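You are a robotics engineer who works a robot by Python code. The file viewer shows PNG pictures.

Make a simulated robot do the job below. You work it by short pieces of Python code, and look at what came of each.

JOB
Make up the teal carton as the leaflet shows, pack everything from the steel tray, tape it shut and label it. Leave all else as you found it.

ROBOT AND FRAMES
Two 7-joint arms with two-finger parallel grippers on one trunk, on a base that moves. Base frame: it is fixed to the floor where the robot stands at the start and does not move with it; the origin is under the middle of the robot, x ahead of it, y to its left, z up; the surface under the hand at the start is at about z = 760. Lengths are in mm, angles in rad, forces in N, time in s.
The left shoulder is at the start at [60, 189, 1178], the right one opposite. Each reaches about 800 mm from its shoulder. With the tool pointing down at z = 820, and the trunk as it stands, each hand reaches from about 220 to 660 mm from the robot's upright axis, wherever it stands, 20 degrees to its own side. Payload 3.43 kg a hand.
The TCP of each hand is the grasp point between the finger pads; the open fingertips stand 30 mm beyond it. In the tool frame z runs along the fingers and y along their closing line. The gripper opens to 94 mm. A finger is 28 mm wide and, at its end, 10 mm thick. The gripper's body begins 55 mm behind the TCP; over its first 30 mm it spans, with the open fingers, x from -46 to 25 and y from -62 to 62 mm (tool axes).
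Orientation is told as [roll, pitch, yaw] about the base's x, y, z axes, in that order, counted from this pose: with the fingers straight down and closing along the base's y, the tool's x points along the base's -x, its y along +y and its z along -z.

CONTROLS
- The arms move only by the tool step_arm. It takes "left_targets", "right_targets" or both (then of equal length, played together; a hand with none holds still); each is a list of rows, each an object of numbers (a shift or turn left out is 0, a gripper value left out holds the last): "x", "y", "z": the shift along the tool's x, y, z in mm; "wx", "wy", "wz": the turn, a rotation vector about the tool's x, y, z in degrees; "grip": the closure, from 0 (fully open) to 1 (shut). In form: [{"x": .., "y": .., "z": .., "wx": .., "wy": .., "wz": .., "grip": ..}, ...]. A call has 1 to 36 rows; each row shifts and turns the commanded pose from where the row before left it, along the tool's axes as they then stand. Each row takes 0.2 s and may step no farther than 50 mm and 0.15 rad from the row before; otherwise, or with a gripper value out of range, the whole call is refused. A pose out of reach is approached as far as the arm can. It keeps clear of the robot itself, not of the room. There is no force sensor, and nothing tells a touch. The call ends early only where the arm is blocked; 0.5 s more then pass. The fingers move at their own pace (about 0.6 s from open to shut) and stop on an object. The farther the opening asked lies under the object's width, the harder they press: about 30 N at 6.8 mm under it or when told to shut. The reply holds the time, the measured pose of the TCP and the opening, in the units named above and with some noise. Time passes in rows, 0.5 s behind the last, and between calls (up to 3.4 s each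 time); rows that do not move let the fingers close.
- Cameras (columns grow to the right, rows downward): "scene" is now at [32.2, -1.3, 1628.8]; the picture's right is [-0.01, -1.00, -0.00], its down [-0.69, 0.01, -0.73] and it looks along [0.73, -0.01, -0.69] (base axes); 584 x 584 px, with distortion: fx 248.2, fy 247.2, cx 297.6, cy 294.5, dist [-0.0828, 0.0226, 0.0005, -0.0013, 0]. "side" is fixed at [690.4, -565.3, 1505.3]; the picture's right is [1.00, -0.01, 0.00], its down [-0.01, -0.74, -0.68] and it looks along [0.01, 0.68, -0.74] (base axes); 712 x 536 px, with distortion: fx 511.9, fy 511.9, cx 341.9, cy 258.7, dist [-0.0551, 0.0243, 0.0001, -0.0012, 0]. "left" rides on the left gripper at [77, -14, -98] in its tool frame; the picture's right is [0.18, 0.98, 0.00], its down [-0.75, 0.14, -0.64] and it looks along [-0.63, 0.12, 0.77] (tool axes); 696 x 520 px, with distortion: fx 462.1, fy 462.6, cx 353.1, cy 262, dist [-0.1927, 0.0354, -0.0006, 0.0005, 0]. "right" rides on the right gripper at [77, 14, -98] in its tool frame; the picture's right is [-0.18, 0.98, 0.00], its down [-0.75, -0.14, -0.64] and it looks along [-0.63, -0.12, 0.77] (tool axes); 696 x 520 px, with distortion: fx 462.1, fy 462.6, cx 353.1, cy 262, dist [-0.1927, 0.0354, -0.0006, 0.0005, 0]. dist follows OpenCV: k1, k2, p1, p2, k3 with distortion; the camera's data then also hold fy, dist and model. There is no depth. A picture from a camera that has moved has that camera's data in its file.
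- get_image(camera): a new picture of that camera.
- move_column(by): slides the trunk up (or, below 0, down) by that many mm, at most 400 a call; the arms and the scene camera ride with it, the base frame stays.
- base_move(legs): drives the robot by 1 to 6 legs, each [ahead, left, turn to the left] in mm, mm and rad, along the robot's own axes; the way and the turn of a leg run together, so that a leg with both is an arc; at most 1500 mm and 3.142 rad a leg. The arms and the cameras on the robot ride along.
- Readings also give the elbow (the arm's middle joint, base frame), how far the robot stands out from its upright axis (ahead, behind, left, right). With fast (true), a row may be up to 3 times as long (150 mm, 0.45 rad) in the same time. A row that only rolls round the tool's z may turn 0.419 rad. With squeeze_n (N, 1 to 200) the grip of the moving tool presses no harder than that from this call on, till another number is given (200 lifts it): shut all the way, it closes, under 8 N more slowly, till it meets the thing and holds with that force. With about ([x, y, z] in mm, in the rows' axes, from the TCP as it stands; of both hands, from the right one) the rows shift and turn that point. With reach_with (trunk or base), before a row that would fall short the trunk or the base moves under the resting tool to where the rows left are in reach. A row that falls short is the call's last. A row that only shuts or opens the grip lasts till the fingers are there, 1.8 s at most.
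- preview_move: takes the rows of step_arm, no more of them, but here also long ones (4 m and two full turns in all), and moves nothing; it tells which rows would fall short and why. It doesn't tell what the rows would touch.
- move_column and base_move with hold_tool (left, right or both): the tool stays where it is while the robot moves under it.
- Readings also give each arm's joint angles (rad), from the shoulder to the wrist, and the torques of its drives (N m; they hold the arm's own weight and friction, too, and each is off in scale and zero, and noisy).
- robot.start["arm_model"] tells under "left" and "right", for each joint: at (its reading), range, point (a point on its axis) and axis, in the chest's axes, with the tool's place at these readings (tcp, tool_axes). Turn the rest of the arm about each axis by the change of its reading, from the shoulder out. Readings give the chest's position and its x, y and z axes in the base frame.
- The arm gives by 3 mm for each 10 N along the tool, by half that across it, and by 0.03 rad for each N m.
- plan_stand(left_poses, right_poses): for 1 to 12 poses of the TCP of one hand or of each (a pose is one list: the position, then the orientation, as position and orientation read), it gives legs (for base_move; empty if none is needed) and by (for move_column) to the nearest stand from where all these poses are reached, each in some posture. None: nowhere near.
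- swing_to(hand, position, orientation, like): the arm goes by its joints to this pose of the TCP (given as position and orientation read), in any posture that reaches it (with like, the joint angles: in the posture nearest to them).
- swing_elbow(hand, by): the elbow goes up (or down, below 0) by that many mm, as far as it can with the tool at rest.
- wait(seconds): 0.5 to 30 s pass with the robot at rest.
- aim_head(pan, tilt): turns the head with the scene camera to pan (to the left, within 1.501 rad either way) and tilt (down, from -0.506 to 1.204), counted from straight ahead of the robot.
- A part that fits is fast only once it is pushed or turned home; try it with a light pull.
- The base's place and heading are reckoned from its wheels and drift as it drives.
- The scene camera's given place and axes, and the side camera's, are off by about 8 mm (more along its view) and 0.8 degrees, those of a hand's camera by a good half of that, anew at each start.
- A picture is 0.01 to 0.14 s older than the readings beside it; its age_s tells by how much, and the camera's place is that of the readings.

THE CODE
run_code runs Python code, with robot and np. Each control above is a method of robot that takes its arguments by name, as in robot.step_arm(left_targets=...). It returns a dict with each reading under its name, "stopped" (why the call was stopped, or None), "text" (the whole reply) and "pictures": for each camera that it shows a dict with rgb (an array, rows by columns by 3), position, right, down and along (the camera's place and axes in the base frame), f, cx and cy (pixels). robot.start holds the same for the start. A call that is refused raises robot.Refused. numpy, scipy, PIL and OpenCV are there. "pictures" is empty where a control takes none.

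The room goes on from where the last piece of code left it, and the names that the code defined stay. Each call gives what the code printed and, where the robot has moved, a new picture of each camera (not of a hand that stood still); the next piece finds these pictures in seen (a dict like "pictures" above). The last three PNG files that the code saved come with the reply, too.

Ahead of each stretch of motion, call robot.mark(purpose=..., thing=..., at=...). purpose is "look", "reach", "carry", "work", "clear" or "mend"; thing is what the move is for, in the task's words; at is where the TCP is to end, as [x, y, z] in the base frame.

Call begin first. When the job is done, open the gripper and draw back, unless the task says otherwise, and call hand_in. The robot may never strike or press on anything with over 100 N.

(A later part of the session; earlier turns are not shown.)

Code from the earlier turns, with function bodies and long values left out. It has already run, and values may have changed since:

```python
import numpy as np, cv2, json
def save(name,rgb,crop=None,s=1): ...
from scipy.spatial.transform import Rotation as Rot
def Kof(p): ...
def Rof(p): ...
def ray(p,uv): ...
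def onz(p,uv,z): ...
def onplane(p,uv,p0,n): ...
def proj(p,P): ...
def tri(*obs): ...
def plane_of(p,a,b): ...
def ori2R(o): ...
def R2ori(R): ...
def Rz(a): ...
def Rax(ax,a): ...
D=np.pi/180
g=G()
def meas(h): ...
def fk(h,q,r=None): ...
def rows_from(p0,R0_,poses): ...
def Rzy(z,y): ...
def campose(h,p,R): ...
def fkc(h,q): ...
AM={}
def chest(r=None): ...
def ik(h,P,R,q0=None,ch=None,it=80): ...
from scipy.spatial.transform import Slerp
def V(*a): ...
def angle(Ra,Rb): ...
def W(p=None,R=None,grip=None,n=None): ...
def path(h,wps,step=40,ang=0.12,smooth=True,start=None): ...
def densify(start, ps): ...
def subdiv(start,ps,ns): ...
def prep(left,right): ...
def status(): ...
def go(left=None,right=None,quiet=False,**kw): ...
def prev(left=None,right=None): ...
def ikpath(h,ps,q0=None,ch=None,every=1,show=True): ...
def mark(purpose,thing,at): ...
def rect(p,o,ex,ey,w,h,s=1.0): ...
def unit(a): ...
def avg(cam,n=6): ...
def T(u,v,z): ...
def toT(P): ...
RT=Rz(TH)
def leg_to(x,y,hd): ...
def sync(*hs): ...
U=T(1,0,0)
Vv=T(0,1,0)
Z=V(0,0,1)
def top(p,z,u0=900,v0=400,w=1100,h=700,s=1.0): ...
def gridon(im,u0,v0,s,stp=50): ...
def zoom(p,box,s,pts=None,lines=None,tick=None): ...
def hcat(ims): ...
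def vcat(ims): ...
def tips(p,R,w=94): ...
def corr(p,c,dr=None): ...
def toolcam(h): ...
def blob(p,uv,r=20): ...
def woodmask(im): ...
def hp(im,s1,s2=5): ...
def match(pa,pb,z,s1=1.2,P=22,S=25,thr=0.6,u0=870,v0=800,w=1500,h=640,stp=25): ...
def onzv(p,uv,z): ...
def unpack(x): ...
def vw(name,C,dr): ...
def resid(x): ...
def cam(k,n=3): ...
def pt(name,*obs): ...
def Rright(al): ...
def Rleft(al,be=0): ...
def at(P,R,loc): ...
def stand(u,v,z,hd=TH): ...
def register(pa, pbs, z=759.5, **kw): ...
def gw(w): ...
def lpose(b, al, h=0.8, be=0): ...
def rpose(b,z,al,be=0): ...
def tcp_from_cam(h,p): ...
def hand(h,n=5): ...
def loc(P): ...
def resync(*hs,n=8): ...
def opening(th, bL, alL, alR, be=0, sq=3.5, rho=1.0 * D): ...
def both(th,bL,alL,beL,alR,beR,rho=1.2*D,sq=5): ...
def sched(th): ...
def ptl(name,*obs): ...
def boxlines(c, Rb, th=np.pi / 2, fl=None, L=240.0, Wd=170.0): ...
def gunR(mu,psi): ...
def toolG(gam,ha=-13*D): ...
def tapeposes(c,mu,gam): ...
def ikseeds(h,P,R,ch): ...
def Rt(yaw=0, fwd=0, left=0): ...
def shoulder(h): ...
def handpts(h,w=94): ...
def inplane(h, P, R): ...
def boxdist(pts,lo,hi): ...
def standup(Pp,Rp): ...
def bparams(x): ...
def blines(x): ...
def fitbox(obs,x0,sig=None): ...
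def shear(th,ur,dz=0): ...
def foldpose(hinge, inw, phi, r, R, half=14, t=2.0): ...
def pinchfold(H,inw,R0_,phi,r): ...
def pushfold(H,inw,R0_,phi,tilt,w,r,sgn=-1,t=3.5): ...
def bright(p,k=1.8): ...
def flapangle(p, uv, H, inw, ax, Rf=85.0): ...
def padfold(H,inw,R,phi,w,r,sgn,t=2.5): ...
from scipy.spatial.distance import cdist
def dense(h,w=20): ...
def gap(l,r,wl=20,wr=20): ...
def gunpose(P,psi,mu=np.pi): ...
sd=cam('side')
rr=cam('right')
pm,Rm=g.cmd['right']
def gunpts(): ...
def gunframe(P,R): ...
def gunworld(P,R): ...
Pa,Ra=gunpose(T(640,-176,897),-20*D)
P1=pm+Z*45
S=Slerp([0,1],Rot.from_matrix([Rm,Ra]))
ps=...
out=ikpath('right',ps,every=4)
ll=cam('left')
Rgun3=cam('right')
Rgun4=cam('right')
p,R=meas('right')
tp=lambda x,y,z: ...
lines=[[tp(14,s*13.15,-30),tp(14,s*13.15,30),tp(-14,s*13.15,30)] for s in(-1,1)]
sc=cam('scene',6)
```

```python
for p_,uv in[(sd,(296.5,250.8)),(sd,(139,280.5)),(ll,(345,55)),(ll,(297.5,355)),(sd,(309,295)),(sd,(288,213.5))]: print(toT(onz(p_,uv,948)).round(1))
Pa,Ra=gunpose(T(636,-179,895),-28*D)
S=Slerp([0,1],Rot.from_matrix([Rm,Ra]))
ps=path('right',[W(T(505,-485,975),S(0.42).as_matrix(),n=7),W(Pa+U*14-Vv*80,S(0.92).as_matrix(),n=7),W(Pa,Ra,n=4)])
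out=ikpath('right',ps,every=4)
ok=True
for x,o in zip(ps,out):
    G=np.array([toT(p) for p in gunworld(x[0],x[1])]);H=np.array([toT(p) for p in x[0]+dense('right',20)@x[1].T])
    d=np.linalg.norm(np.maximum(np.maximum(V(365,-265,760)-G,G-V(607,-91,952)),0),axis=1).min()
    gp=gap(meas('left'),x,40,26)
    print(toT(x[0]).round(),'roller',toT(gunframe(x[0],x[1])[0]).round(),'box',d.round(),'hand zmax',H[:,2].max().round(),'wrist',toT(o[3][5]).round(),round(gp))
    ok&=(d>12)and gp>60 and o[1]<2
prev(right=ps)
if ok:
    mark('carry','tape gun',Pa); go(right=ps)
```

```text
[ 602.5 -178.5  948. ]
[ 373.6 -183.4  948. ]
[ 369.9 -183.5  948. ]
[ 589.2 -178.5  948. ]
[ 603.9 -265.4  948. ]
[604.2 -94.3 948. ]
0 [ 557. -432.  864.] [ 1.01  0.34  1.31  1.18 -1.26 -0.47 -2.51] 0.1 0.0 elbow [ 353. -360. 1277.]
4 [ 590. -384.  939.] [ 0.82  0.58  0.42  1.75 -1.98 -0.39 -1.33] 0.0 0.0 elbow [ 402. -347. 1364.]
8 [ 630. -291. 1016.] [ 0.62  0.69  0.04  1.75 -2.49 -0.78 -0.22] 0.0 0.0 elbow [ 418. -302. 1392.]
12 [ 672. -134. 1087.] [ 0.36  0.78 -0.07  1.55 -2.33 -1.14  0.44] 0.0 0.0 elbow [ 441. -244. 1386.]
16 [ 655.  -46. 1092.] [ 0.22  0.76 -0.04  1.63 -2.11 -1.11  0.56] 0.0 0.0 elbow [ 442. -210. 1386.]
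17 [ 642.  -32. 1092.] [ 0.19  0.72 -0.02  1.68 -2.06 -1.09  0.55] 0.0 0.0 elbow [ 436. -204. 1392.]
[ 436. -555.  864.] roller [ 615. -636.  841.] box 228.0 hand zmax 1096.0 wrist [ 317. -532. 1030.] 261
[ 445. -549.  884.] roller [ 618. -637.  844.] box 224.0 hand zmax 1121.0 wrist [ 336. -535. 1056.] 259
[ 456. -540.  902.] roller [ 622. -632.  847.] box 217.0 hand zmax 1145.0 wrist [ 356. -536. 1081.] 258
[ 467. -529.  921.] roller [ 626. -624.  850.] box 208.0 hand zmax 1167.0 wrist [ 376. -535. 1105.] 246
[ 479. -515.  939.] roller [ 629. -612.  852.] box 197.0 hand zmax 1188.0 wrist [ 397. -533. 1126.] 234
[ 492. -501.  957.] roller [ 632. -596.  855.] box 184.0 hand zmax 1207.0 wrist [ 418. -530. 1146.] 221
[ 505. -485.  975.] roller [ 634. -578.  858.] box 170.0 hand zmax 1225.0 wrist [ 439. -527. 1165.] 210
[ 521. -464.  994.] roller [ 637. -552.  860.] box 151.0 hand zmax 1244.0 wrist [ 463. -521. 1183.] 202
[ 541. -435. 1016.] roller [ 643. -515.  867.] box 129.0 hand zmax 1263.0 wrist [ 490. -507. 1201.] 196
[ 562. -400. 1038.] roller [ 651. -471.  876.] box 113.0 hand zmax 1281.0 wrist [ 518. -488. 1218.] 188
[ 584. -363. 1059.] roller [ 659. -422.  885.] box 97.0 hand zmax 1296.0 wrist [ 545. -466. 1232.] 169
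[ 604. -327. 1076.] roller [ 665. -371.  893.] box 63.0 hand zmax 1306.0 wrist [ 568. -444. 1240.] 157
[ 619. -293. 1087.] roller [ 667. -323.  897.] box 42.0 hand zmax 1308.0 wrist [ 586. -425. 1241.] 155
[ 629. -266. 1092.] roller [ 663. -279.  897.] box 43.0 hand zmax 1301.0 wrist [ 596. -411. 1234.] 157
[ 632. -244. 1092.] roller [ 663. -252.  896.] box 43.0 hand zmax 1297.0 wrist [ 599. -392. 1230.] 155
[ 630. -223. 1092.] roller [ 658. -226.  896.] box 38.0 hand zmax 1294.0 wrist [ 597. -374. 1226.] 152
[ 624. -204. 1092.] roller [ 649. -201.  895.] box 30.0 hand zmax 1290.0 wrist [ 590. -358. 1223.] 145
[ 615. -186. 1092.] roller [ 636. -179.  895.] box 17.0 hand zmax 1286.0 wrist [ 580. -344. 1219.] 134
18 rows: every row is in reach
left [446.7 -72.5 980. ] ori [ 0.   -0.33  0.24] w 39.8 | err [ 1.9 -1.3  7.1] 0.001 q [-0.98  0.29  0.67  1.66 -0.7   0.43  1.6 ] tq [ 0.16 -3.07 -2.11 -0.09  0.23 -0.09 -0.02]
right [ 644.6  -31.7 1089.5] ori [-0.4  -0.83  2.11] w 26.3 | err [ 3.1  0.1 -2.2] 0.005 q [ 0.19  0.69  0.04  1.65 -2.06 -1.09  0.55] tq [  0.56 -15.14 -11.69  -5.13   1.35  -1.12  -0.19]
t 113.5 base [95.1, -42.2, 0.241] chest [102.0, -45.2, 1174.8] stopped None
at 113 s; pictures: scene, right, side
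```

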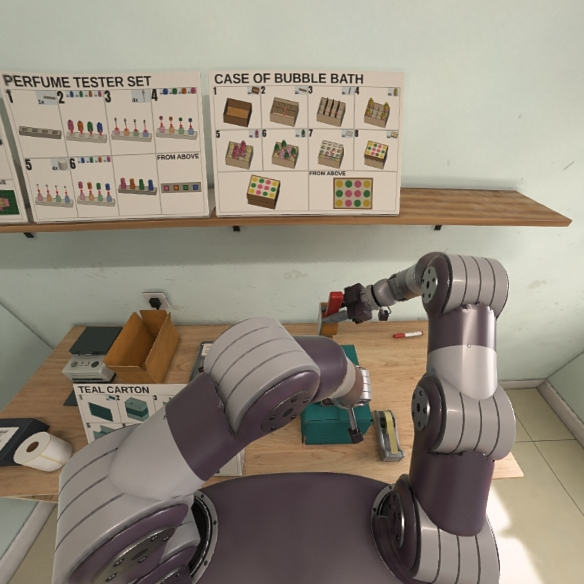

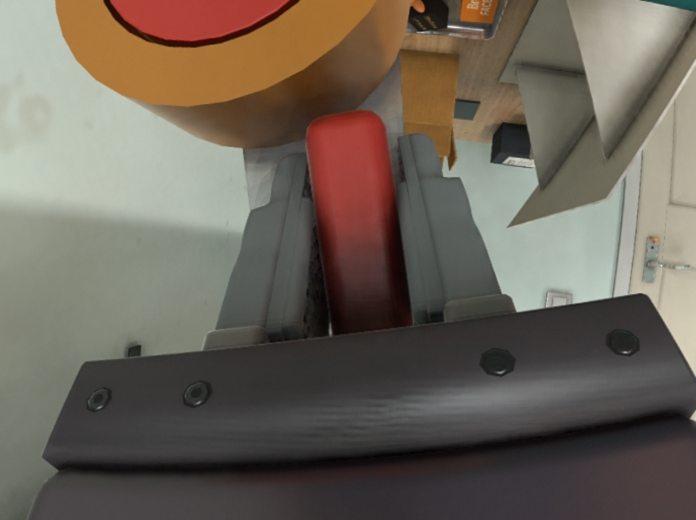

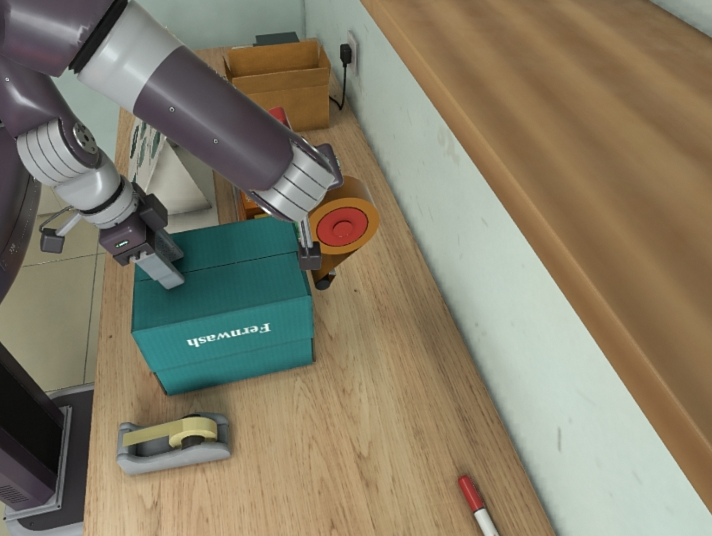

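```python
def gunlines(P,R):
    o,Rg=gunframe(P,R);c=lambda x,y,r,z:[o+Rg@V(x+r*np.cos(a),y+r*np.sin(a),z) for a in np.linspace(0,6.284,17)]
    return [c(0,0,12,26),c(0,0,12,-25),c(-90.5,83,54,24.5),[o+Rg@V(-7,29,-25),o+Rg@V(-7,29,25)]]
sd=cam('side',6);sc=cam('scene',6)
print(toT(gunframe(*meas('right'))[0]))
gl=gunlines(*meas('right'))
save('a.png',hcat([zoom(sd,(280,170,390,320),6,lines=gl),zoom(sd,(280,170,390,320),6)]))
save('b.png',zoom(sc,(295,280,385,380),8,lines=gl+[[T(373,-183.5,948),T(604,-178.5,948)]]))
```

```text
[ 639.02 -179.52  892.81]
at 113 s; pictures: a.png, b.png
```

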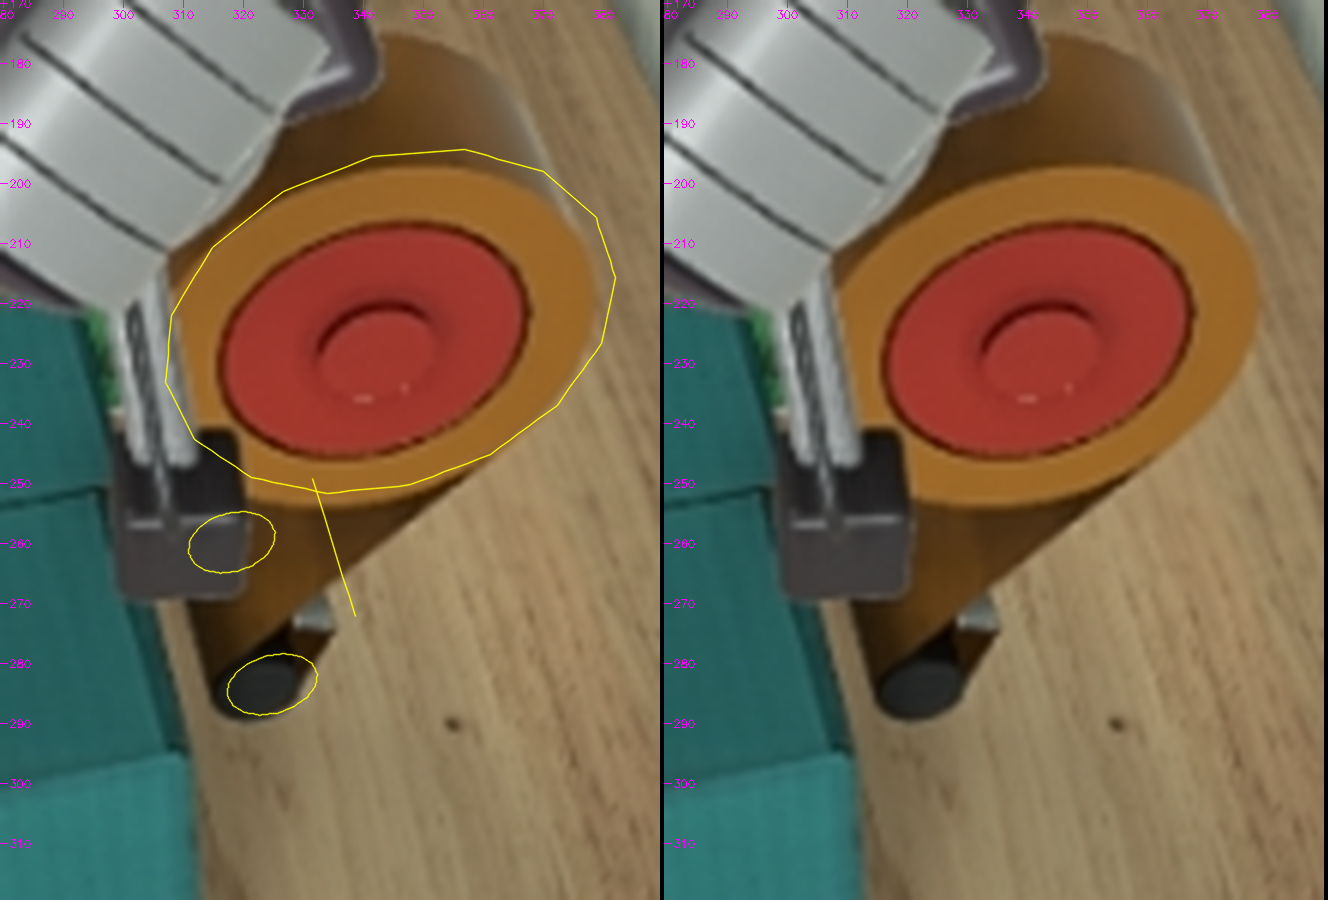

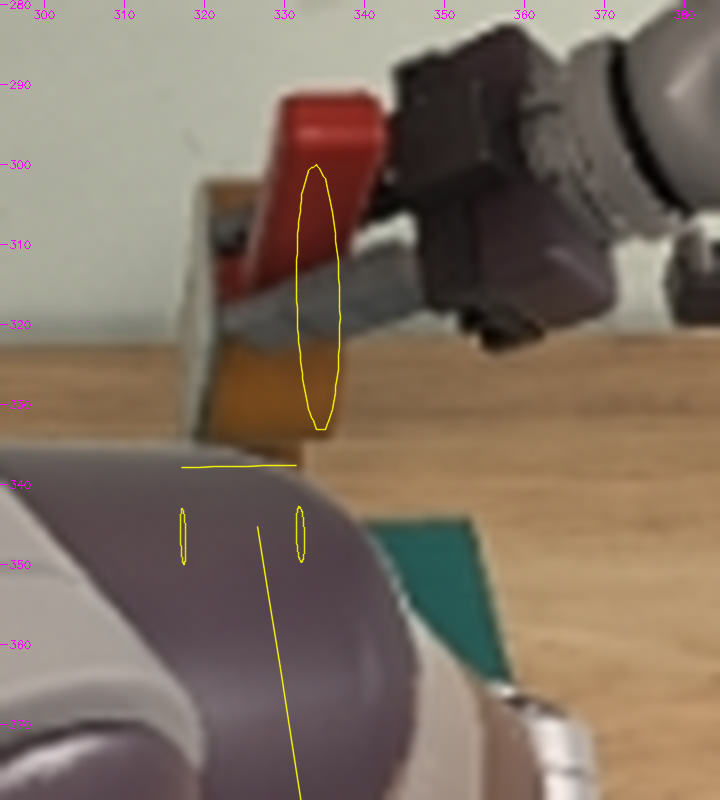

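```python
P_,R_=gunpose(T(636-21,-179,895),-28*D)
mark('work','tape on the bottom seam',P_)
go(right=path('right',[W(P_,R_,n=3)]))
sd=cam('side',6)
print(toT(gunframe(*meas('right'))[0]))
gl=gunlines(*meas('right'))
save('a.png',hcat([zoom(sd,(270,170,380,320),6,lines=gl),zoom(sd,(270,170,380,320),6)]))
```

```text
left [446.8 -72.5 980. ] ori [ 0.   -0.33  0.24] w 39.8 | err [ 2.  -1.3  7.1] 0.002 q [-0.98  0.29  0.66  1.66 -0.69  0.43  1.6 ] tq [ 0.76 -2.64 -2.51 -0.16  0.04  0.05 -0.07]
right [ 626.3  -36.4 1090.3] ori [-0.44 -0.82  2.14] w 26.3 | err [ 5.2  0.5 -1.4] 0.034 q [ 0.21  0.62  0.08  1.75 -2.   -1.05  0.45] tq [ -0.58 -12.38  -9.32  -2.66  -0.14  -2.44   0.43]
t 114.4 base [95.1, -42.1, 0.241] chest [101.6, -44.5, 1173.3] stopped None
[ 626.69 -180.15  894.41]
at 114 s; pictures: scene, right, side, a.png
```

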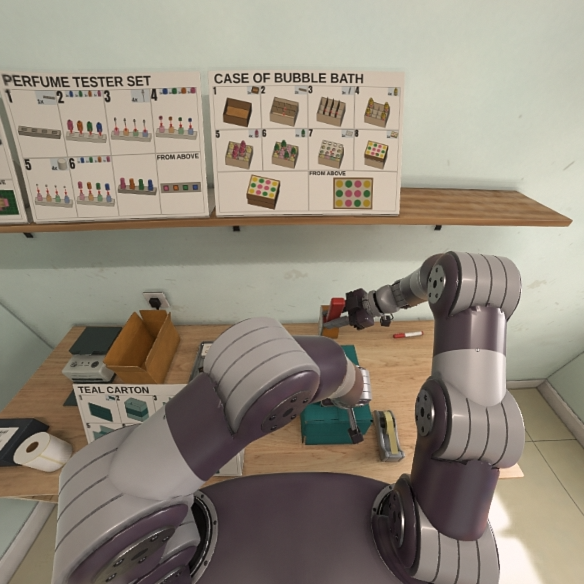

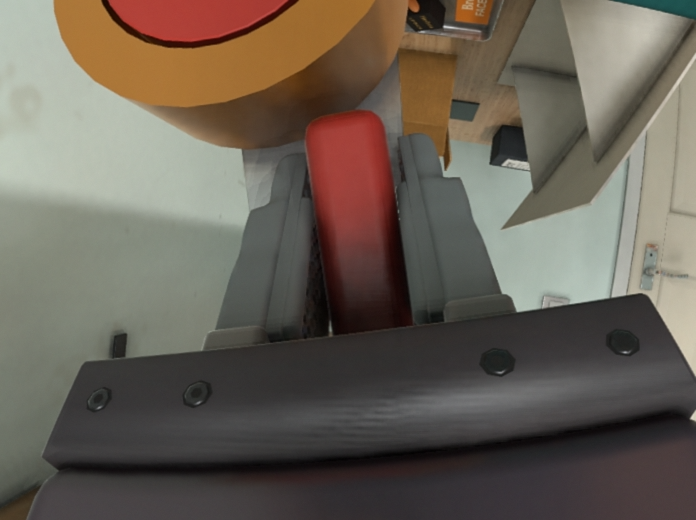

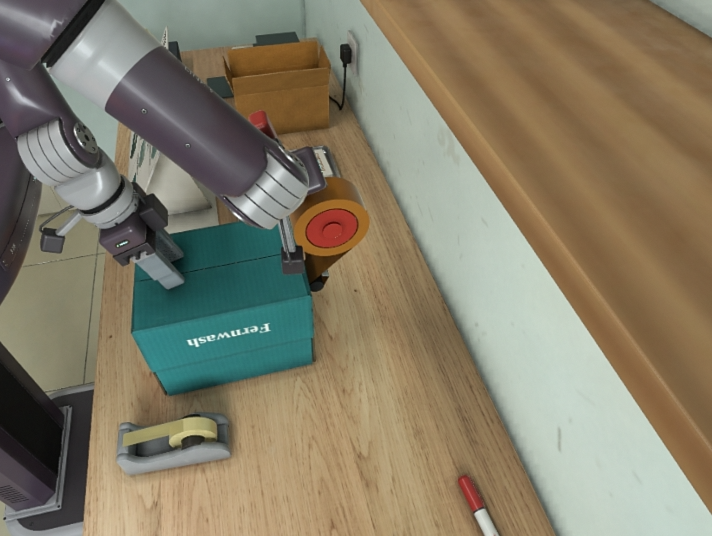

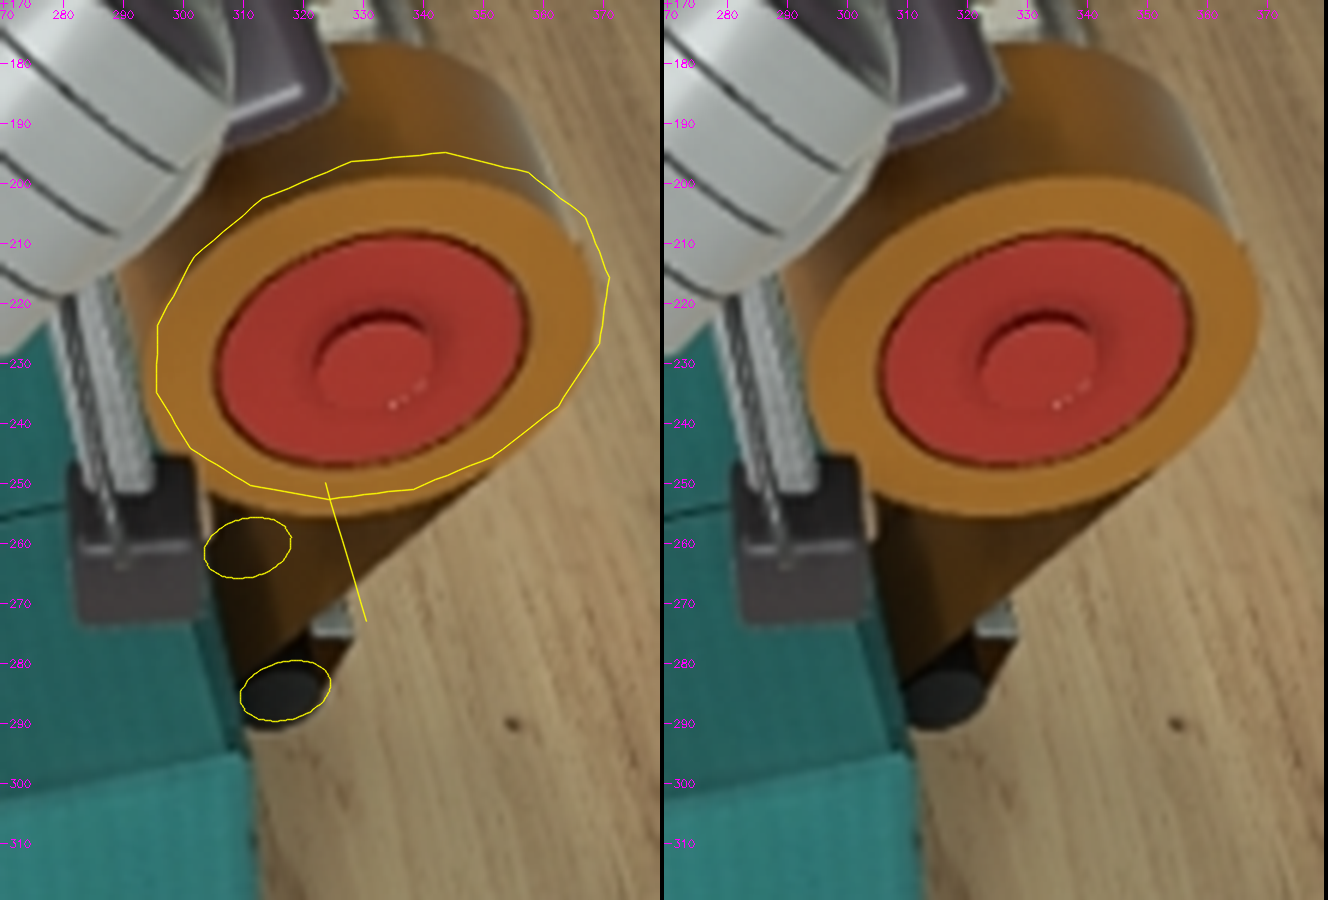

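```python
def gp(u,v,z,psi,n=None,mu=np.pi):
    P,R=gunpose(T(u,v,z),psi*D,mu); return (P,R,None)
def gseq(keys,start):
    # keys: (u,v,z,psi,n); linear in roller coordinates
    out=[];a=np.array(start,float)
    for k in keys:
        b=np.array(k[:4],float)
        for i in range(1,k[4]+1): out.append(gp(*(a+(b-a)*i/k[4])))
        a=b
    return out
def gcheck(ps,wl=40,L=None):
    L=L or meas('left');out=ikpath('right',ps,show=False)
    for x,o in zip(ps,out):
        H=np.array([toT(p) for p in x[0]+dense('right',26)@x[1].T])
        print('roller',toT(gunframe(x[0],x[1])[0]).round(),'zmax',H[:,2].max().round(),'wrist',toT(o[3][5]).round(),'gap',round(gap(L,x,wl,26)),'gunL',cdist(gunworld(x[0],x[1]),L[0]+dense('left',wl)@L[1].T).min().round(),o[0].round(1),round(o[1],1))
ps=gseq([(617,-179,948,-35,4),(613,-179,956,-37,1),(605,-179,960.5,-39,1),(580,-179.5,960.5,-42,2)],(615,-179,895,-28))
gcheck(ps)
mark('work','tape on the bottom seam',ps[-1][0])
go(right=ps)
sd=cam('side',6)
print(toT(gunframe(*meas('right'))[0]))
gl=gunlines(*meas('right'))
save('a.png',zoom(sd,(230,150,380,330),6))
```

```text
roller [ 616. -179.  908.] zmax 1297.0 wrist [ 550. -344. 1230.] gap 111 gunL 150.0 [ 0.2  0.6  0.1  1.8 -2.  -1.1  0.5] 0.0
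roller [ 616. -179.  922.] zmax 1309.0 wrist [ 541. -344. 1242.] gap 107 gunL 146.0 [ 0.2  0.5  0.1  1.8 -2.  -1.1  0.4] 0.0
roller [ 616. -179.  935.] zmax 1319.0 wrist [ 532. -344. 1252.] gap 104 gunL 144.0 [ 0.2  0.5  0.1  1.8 -2.  -1.1  0.4] 0.0
roller [ 617. -179.  948.] zmax 1330.0 wrist [ 522. -344. 1263.] gap 101 gunL 142.0 [ 0.2  0.4  0.1  1.9 -2.  -1.1  0.4] 0.0
roller [ 613. -179.  956.] zmax 1334.0 wrist [ 507. -344. 1267.] gap 90 gunL 134.0 [ 0.2  0.4  0.1  1.9 -2.  -1.1  0.3] 0.0
roller [ 605. -179.  960.] zmax 1335.0 wrist [ 489. -344. 1268.] gap 76 gunL 118.0 [ 0.2  0.3  0.1  2.  -1.9 -1.1  0.3] 0.0
roller [ 593. -179.  960.] zmax 1331.0 wrist [ 468. -344. 1265.] gap 58 gunL 98.0 [ 0.3  0.3  0.1  2.1 -1.9 -1.   0.2] 0.0
roller [ 580. -180.  960.] zmax 1328.0 wrist [ 448. -344. 1261.] gap 42 gunL 79.0 [ 0.3  0.2  0.1  2.1 -1.9 -1.   0.1] 0.0
left [446.7 -72.5 980. ] ori [-0.   -0.34  0.24] w 39.8 | err [ 1.9 -1.3  7.1] 0.005 q [-0.98  0.26  0.73  1.61 -0.7   0.44  1.59] tq [-0.67 -4.16 -2.43  0.06  0.28 -0.19  0.03]
right [ 541.9  -57.3 1146.9] ori [-0.72 -0.72  2.34] w 26.3 | err [0.1 0.  0.7] 0.011 q [ 0.28  0.25  0.14  2.15 -1.85 -1.02  0.08] tq [-0.41 -7.17 -7.37 -3.09  0.39 -0.5   0.15]
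t 116.5 base [95.1, -42.2, 0.241] chest [99.2, -45.3, 1177.6] stopped None
[ 581.87 -180.86  961.81]
at 116 s; pictures: scene, right, side, a.png
```

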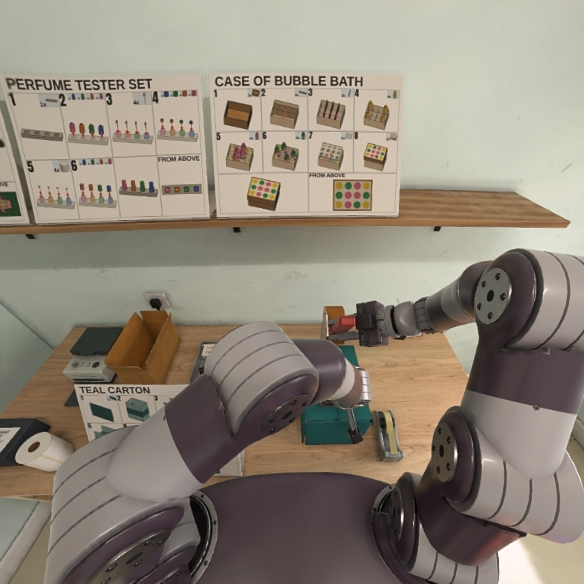

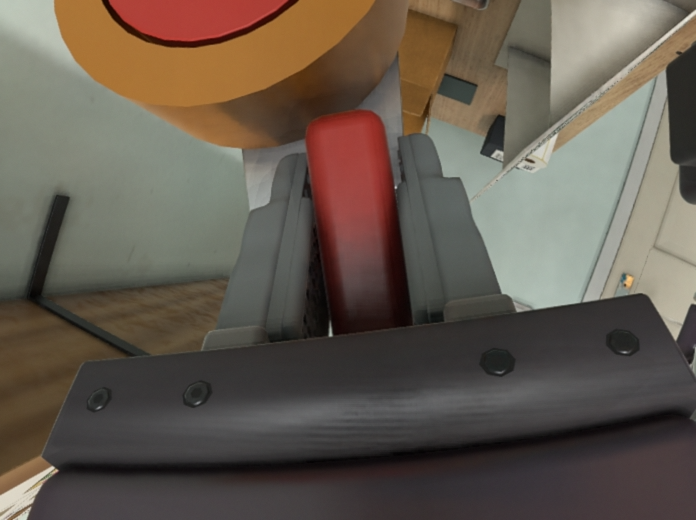

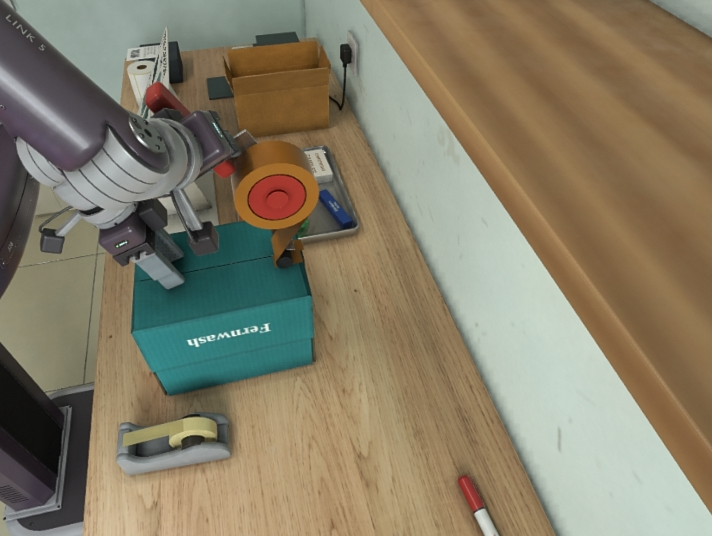

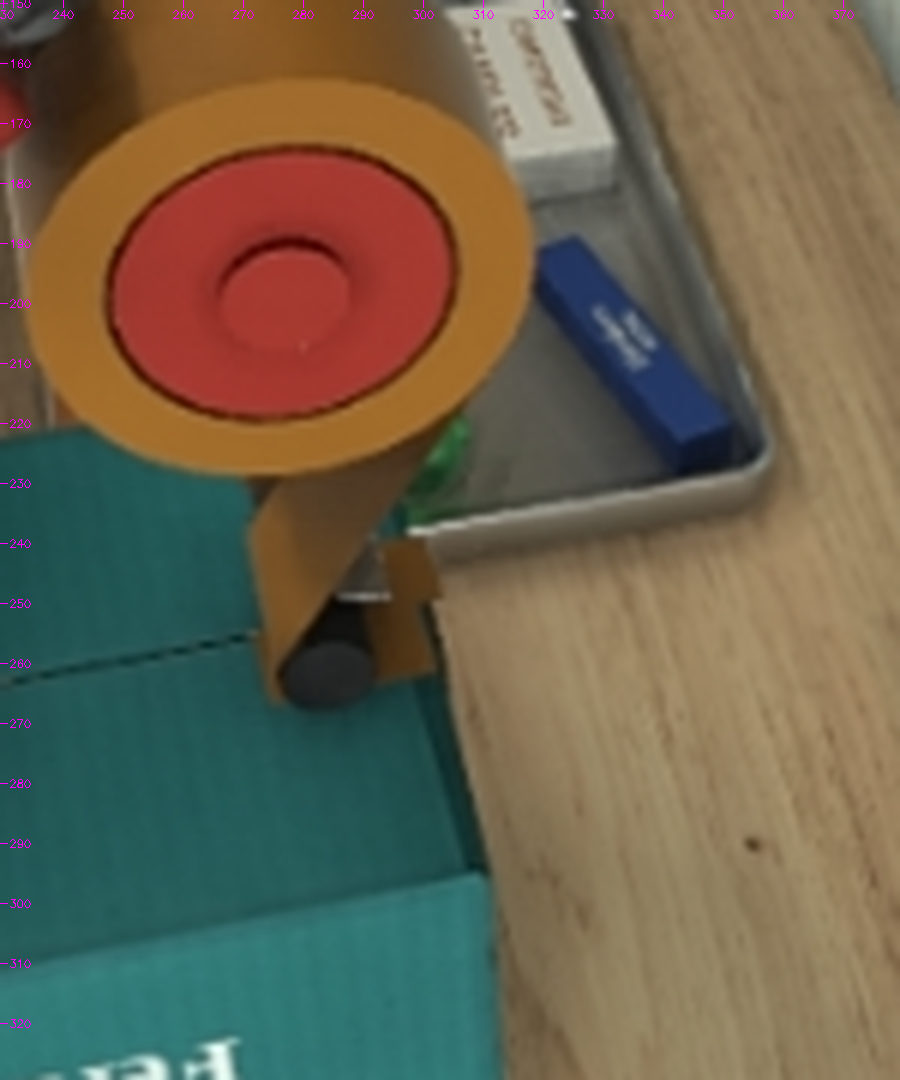

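```python
def tippose(Pc,R,w=0):
    # TCP such that the lowest fingertip corner is at height Pc[2], tip centre over Pc
    cs=np.array([(x,y,30) for x in(-14,14) for y in(-w/2-10,w/2+10)])@R.T
    c=R@V(0,0,30);return V(Pc[0]-c[0],Pc[1]-c[1],Pc[2]-cs[:,2].min())
RL=Rt(0,15*D,-30*D);print(RT.T@RL[:,2])
PL=tippose(T(440,-182+58,947-6.5),RL)
pl,Rl=g.cmd['left']
S=Slerp([0,1],Rot.from_matrix([Rl,RL]))
psl=path('left',[W(pl+Z*20,Rl,n=2),W(PL+Z*24-Vv*8,S(0.9).as_matrix(),1.0,n=4),W(PL+Z*8,RL,n=2),W(PL,RL,n=1)])
o=ikpath('left',psl)
for x in psl: print(round(gap(x,meas('right'),40,26)),cdist(gunworld(*meas('right')),x[0]+dense('left',40)@x[1].T).min().round())
c,C=chest();dB=T(-165,-3.5,0)
ch2=(c+dB,C)
print(ik('left',PL,RL,o[-1][0],ch2)[:3])
ps=gseq([(415,-183,958.5,-42,6),(372,-184,958.5,-57,3),(360,-184,948,-61,2),(360,-184,892,-62,3),(356,-184,892,-45,3)],(580,-179.5,958.5,-42))
q=None
for i,x in enumerate(ps):
    q,e,a,pts=ik('right',x[0],x[1],q,ch2 if i>=5 else (c+dB*(i+1)/6,C))
    print(toT(gunframe(x[0],x[1])[0]).round(),toT(x[0]).round(),q.round(2),round(e,1),'gap',round(gap((PL,RL),x,0,26)),cdist(gunworld(x[0],x[1]),PL+dense('left',0)@RL.T).min().round(),'wrist',toT(pts[5]).round(),'elb',toT(pts[3]).round())
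print(AM['right']['range'])
save('a.png',zoom(sd,(270,225,320,275),16))
```

```text
[ 0.26 -0.48 -0.84]
0 [445. -71. 986.] [-0.97  0.25  0.72  1.62 -0.68  0.44  1.57] 0.1 0.0 elbow [ 253.   25. 1393.]
1 [445. -71. 993.] [-0.97  0.24  0.7   1.63 -0.65  0.46  1.55] 0.0 0.0 elbow [ 250.   28. 1397.]
2 [445. -63. 995.] [-0.9   0.17  0.73  1.71 -0.65  0.29  1.52] 0.0 0.0 elbow [ 247.   46. 1405.]
3 [446. -43. 997.] [-0.8   0.14  0.71  1.84 -0.62  0.1   1.44] 0.0 0.0 elbow [ 249.   66. 1415.]
4 [447. -22. 997.] [-0.68  0.23  0.51  2.06 -0.67 -0.14  1.41] 0.0 0.0 elbow [ 264.   81. 1426.]
5 [448.  -9. 998.] [-0.57  0.28  0.45  2.16 -0.79 -0.33  1.45] 0.1 0.0 elbow [ 276.   97. 1427.]
6 [447.  -4. 992.] [-0.53  0.29  0.47  2.16 -0.79 -0.38  1.42] 0.0 0.0 elbow [ 282.  101. 1422.]
7 [446.  -1. 982.] [-0.51  0.3   0.51  2.15 -0.77 -0.44  1.38] 0.0 0.0 elbow [ 291.  103. 1413.]
8 [446.  -1. 974.] [-0.51  0.32  0.54  2.13 -0.74 -0.45  1.35] 0.0 0.0 elbow [ 296.  102. 1407.]
41 78.0
38 76.0
44 71.0
62 77.0
54 71.0
61 70.0
68 73.0
77 77.0
81 79.0
(array([-0.31,  0.84, -0.01,  1.8 , -1.73, -0.4 ,  2.21]), np.float64(0.08726374099888505), np.float64(0.00013394848440675746))
[ 552. -180.  958.] [ 484. -188. 1144.] [ 0.28  0.26  0.14  2.14 -1.86 -1.03  0.08] 0.0 gap 71 55.0 wrist [ 420. -345. 1259.] elb [ 246. -295. 1464.]
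[ 525. -181.  958.] [ 457. -188. 1144.] [ 0.28  0.26  0.14  2.14 -1.86 -1.03  0.08] 0.0 gap 71 39.0 wrist [ 393. -345. 1259.] elb [ 219. -295. 1464.]
[ 498. -181.  958.] [ 429. -189. 1144.] [ 0.28  0.26  0.14  2.14 -1.86 -1.03  0.08] 0.0 gap 68 38.0 wrist [ 365. -346. 1259.] elb [ 191. -296. 1464.]
[ 470. -182.  958.] [ 402. -189. 1144.] [ 0.28  0.26  0.14  2.14 -1.86 -1.03  0.08] 0.0 gap 69 23.0 wrist [ 338. -346. 1259.] elb [ 164. -297. 1464.]
[ 442. -182.  958.] [ 374. -190. 1144.] [ 0.28  0.26  0.14  2.14 -1.86 -1.03  0.08] 0.0 gap 77 20.0 wrist [ 310. -347. 1259.] elb [ 136. -297. 1464.]
[ 415. -183.  958.] [ 347. -190. 1144.] [ 0.28  0.26  0.14  2.14 -1.86 -1.03  0.08] 0.0 gap 84 20.0 wrist [ 283. -348. 1259.] elb [ 109. -298. 1464.]
[ 401. -183.  958.] [ 316. -191. 1138.] [ 0.32  0.18  0.21  2.27 -1.76 -1.03 -0.14] 0.0 gap 83 25.0 wrist [ 243. -348. 1247.] elb [  92. -298. 1469.]
[ 386. -184.  958.] [ 287. -191. 1129.] [ 0.37  0.11  0.28  2.38 -1.68 -1.05 -0.37] 0.0 gap 84 30.0 wrist [ 204. -348. 1232.] elb [  80. -300. 1470.]
[ 372. -184.  958.] [ 258. -192. 1120.] [ 0.44  0.06  0.36  2.47 -1.62 -1.08 -0.61] 0.0 gap 93 33.0 wrist [ 166. -349. 1215.] elb [  74. -305. 1468.]
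[ 366. -184.  953.] [ 246. -192. 1111.] [ 0.47  0.06  0.41  2.49 -1.59 -1.1  -0.73] 0.0 gap 92 35.0 wrist [ 152. -349. 1202.] elb [  78. -311. 1462.]
[ 360. -184.  948.] [ 235. -192. 1101.] [ 0.51  0.07  0.47  2.51 -1.57 -1.12 -0.86] 0.0 gap 93 39.0 wrist [ 137. -349. 1189.] elb [  84. -319. 1455.]
[ 360. -184.  929.] [ 234. -192. 1082.] [ 0.51  0.12  0.54  2.48 -1.53 -1.13 -0.97] 0.0 gap 87 36.0 wrist [ 136. -349. 1170.] elb [ 104. -331. 1440.]
[ 360. -184.  911.] [ 233. -192. 1063.] [ 0.52  0.18  0.6   2.43 -1.49 -1.14 -1.06] 0.0 gap 83 38.0 wrist [ 134. -349. 1150.] elb [ 122. -342. 1422.]
[ 360. -184.  892.] [ 232. -192. 1043.] [ 0.52  0.24  0.67  2.39 -1.46 -1.15 -1.15] 0.0 gap 78 40.0 wrist [ 133. -349. 1130.] elb [ 139. -352. 1402.]
[ 359. -184.  892.] [ 247. -192. 1055.] [ 0.46  0.23  0.55  2.4  -1.49 -1.09 -0.92] 0.0 gap 71 36.0 wrist [ 156. -349. 1151.] elb [ 132. -337. 1422.]
[ 357. -184.  892.] [ 262. -192. 1065.] [ 0.41  0.23  0.44  2.38 -1.56 -1.03 -0.68] 0.0 gap 66 31.0 wrist [ 181. -349. 1170.] elb [ 127. -325. 1436.]
[ 356. -184.  892.] [ 278. -192. 1074.] [ 0.37  0.25  0.34  2.34 -1.65 -1.   -0.44] 0.0 gap 66 31.0 wrist [ 208. -349. 1186.] elb [ 126. -317. 1444.]
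[[-2.25  2.25]
 [-0.31  2.71]
 [-0.45  1.66]
 [ 0.03  2.57]
 [-2.86  2.86]
 [-2.01  0.96]
 [-3.    3.  ]]
at 116 s; pictures: a.png
```

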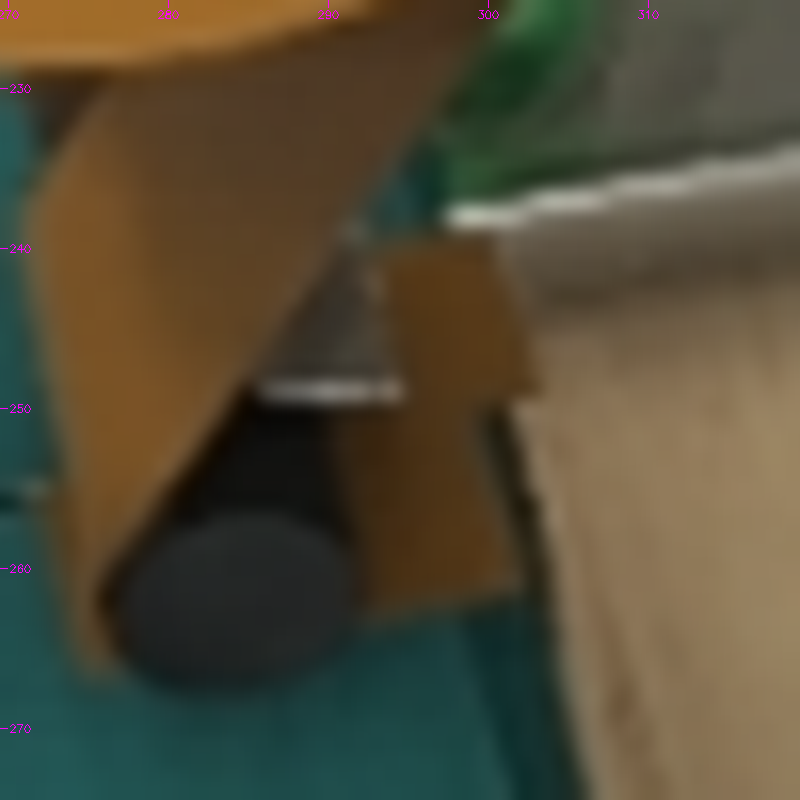

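```python
psr=gseq([(580,-179.5,958.5,-42,1)],(580,-179.5,960.5,-42))
prev(left=psl)
mark('work','hold the carton',PL)
go(left=psl,right=psr)
sd=cam('side',6)
print(toT(gunframe(*meas('right'))[0]))
save('a.png',zoom(sd,(100,130,340,400),4))
```

```text
9 rows: every row is in reach
left [447.5   1.  977.7] ori [-0.54 -0.23  0.38] w 0.0 | err [1.6 2.4 4. ] 0.008 q [-0.5   0.33  0.49  2.17 -0.73 -0.47  1.33] tq [ 0.89 -5.41 -3.82 -0.02 -0.05  0.97 -0.08]
right [ 542.5  -55.9 1145.4] ori [-0.74 -0.72  2.35] w 26.3 | err [0.7 1.4 1.2] 0.026 q [ 0.28  0.25  0.15  2.15 -1.83 -1.02  0.05] tq [ 0.64 -6.02 -5.68 -1.44 -0.16  0.13  0.43]
t 118.8 base [95.0, -42.2, 0.241] chest [98.9, -45.0, 1177.8] stopped None
[ 585.74 -179.21  961.47]
at 119 s; pictures: scene, left, side, a.png
```

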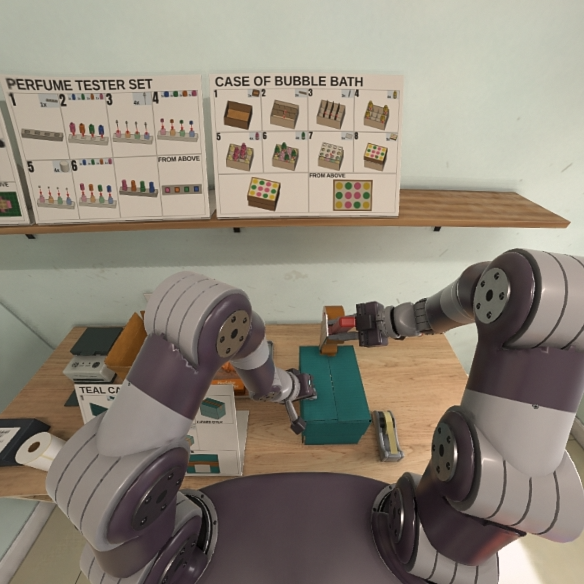

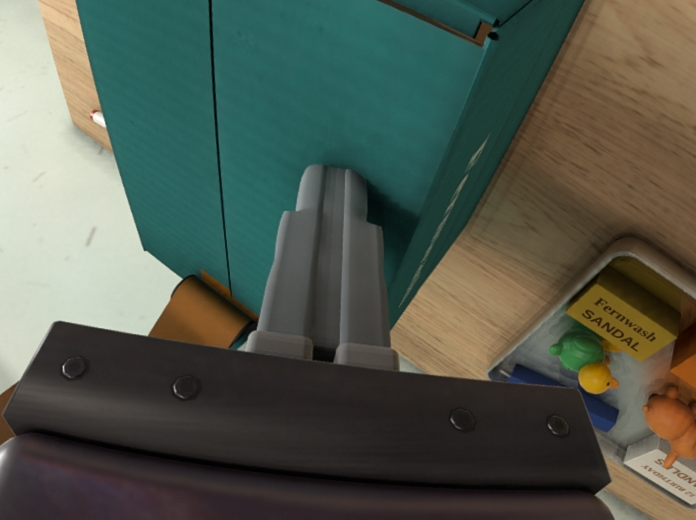

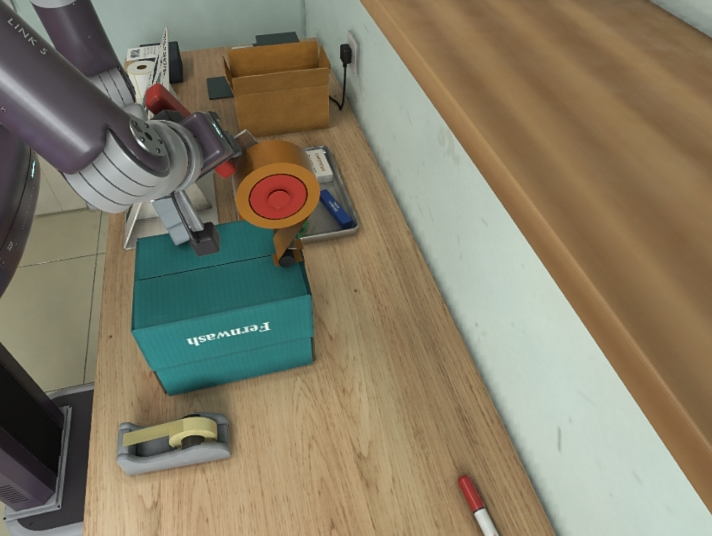

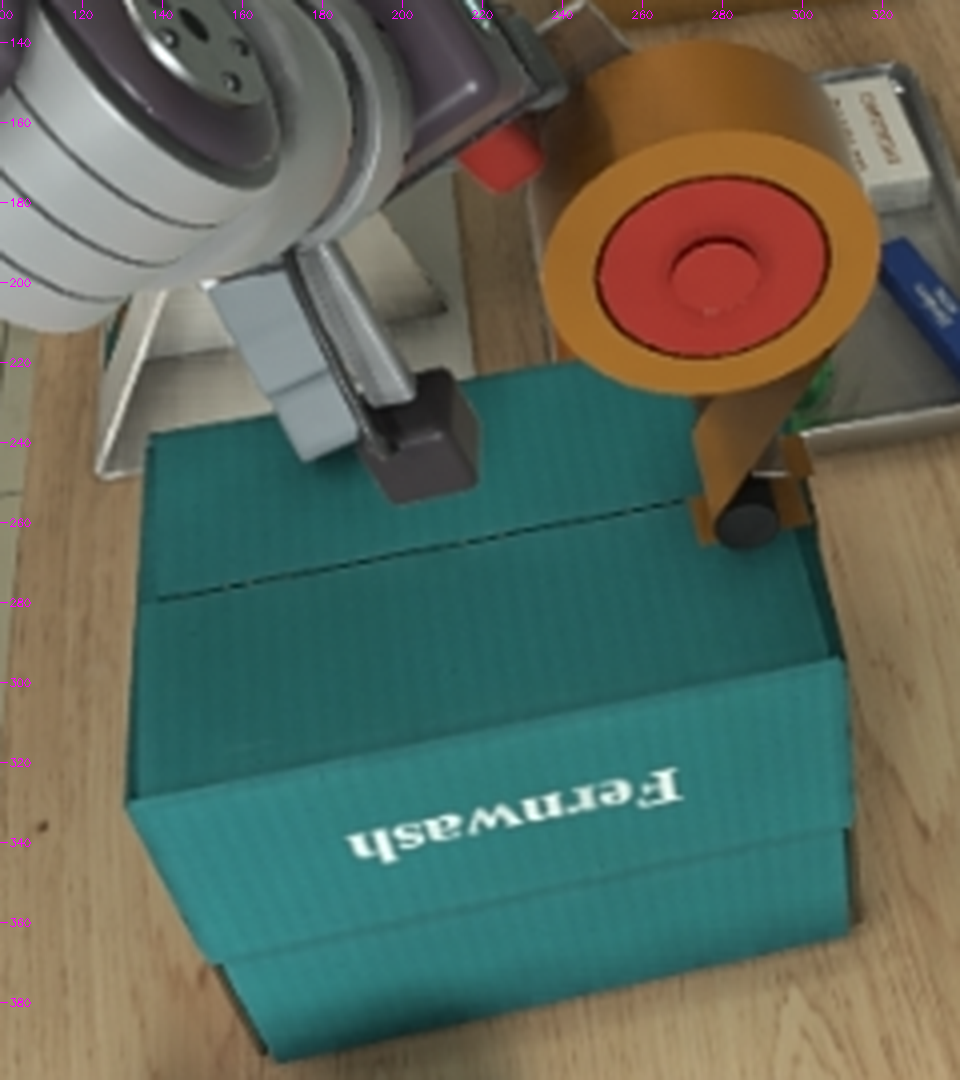

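```python
def carry_with_base(h,b0):
    # the commanded pose of a hand that rode along with the base
    b1=g.r['robot x, y, heading'];Rr=Rz(b1[2]-b0[2]);p,R=g.cmd[h]
    g.cmd[h]=(Rr@(p-V(b0[0],b0[1],0))+V(b1[0],b1[1],0),Rr@R)
b0=list(g.r['robot x, y, heading'])
mark('work','tape on the bottom seam',g.cmd['right'][0]+T(-185,-4,0))
g.r=robot.base_move(legs=[[-185,-4.7,0]],hold_tool='left');print(g.r['text'][:300])
carry_with_base('right',b0);status()
sd=cam('side',6)
print(toT(gunframe(*meas('right'))[0]))
save('a.png',zoom(sd,(100,130,340,400),4))
```

```text
t: 123.0
left_position: [444.8, 5.9, 979.1]
left_orientation: [-0.542, -0.235, 0.39]
left_grip_width: 0.0
left_joint angles: [-0.286, 0.885, -0.051, 1.742, -1.854, -0.417, 2.328]
left_joint torques: [-1.12, -8.31, -3.78, -0.28, -0.43, -0.17, 0.01]
left_elbow: [189.9, 95.5, 1361.2]
right_position: [3
left [444.8   5.9 979.1] ori [-0.54 -0.23  0.39] w 0.0 | err [-1.1  7.3  5.4] 0.015 q [-0.29  0.89 -0.05  1.74 -1.85 -0.42  2.33] tq [-1.12 -8.31 -3.78 -0.28 -0.43 -0.17  0.01]
right [ 361.8 -101.1 1146.8] ori [-0.74 -0.72  2.36] w 26.3 | err [-3.4  3.3  2.6] 0.028 q [ 0.28  0.25  0.15  2.15 -1.83 -1.02  0.05] tq [-0.31 -5.4  -5.5  -1.71 -0.19 -0.22  0.56]
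t 123.0 base [-81.7, -92.4, 0.248] chest [-81.4, -95.8, 1177.0] stopped None
[ 399.88 -178.73  963.05]
at 123 s; pictures: scene, right, left, side, a.png
```

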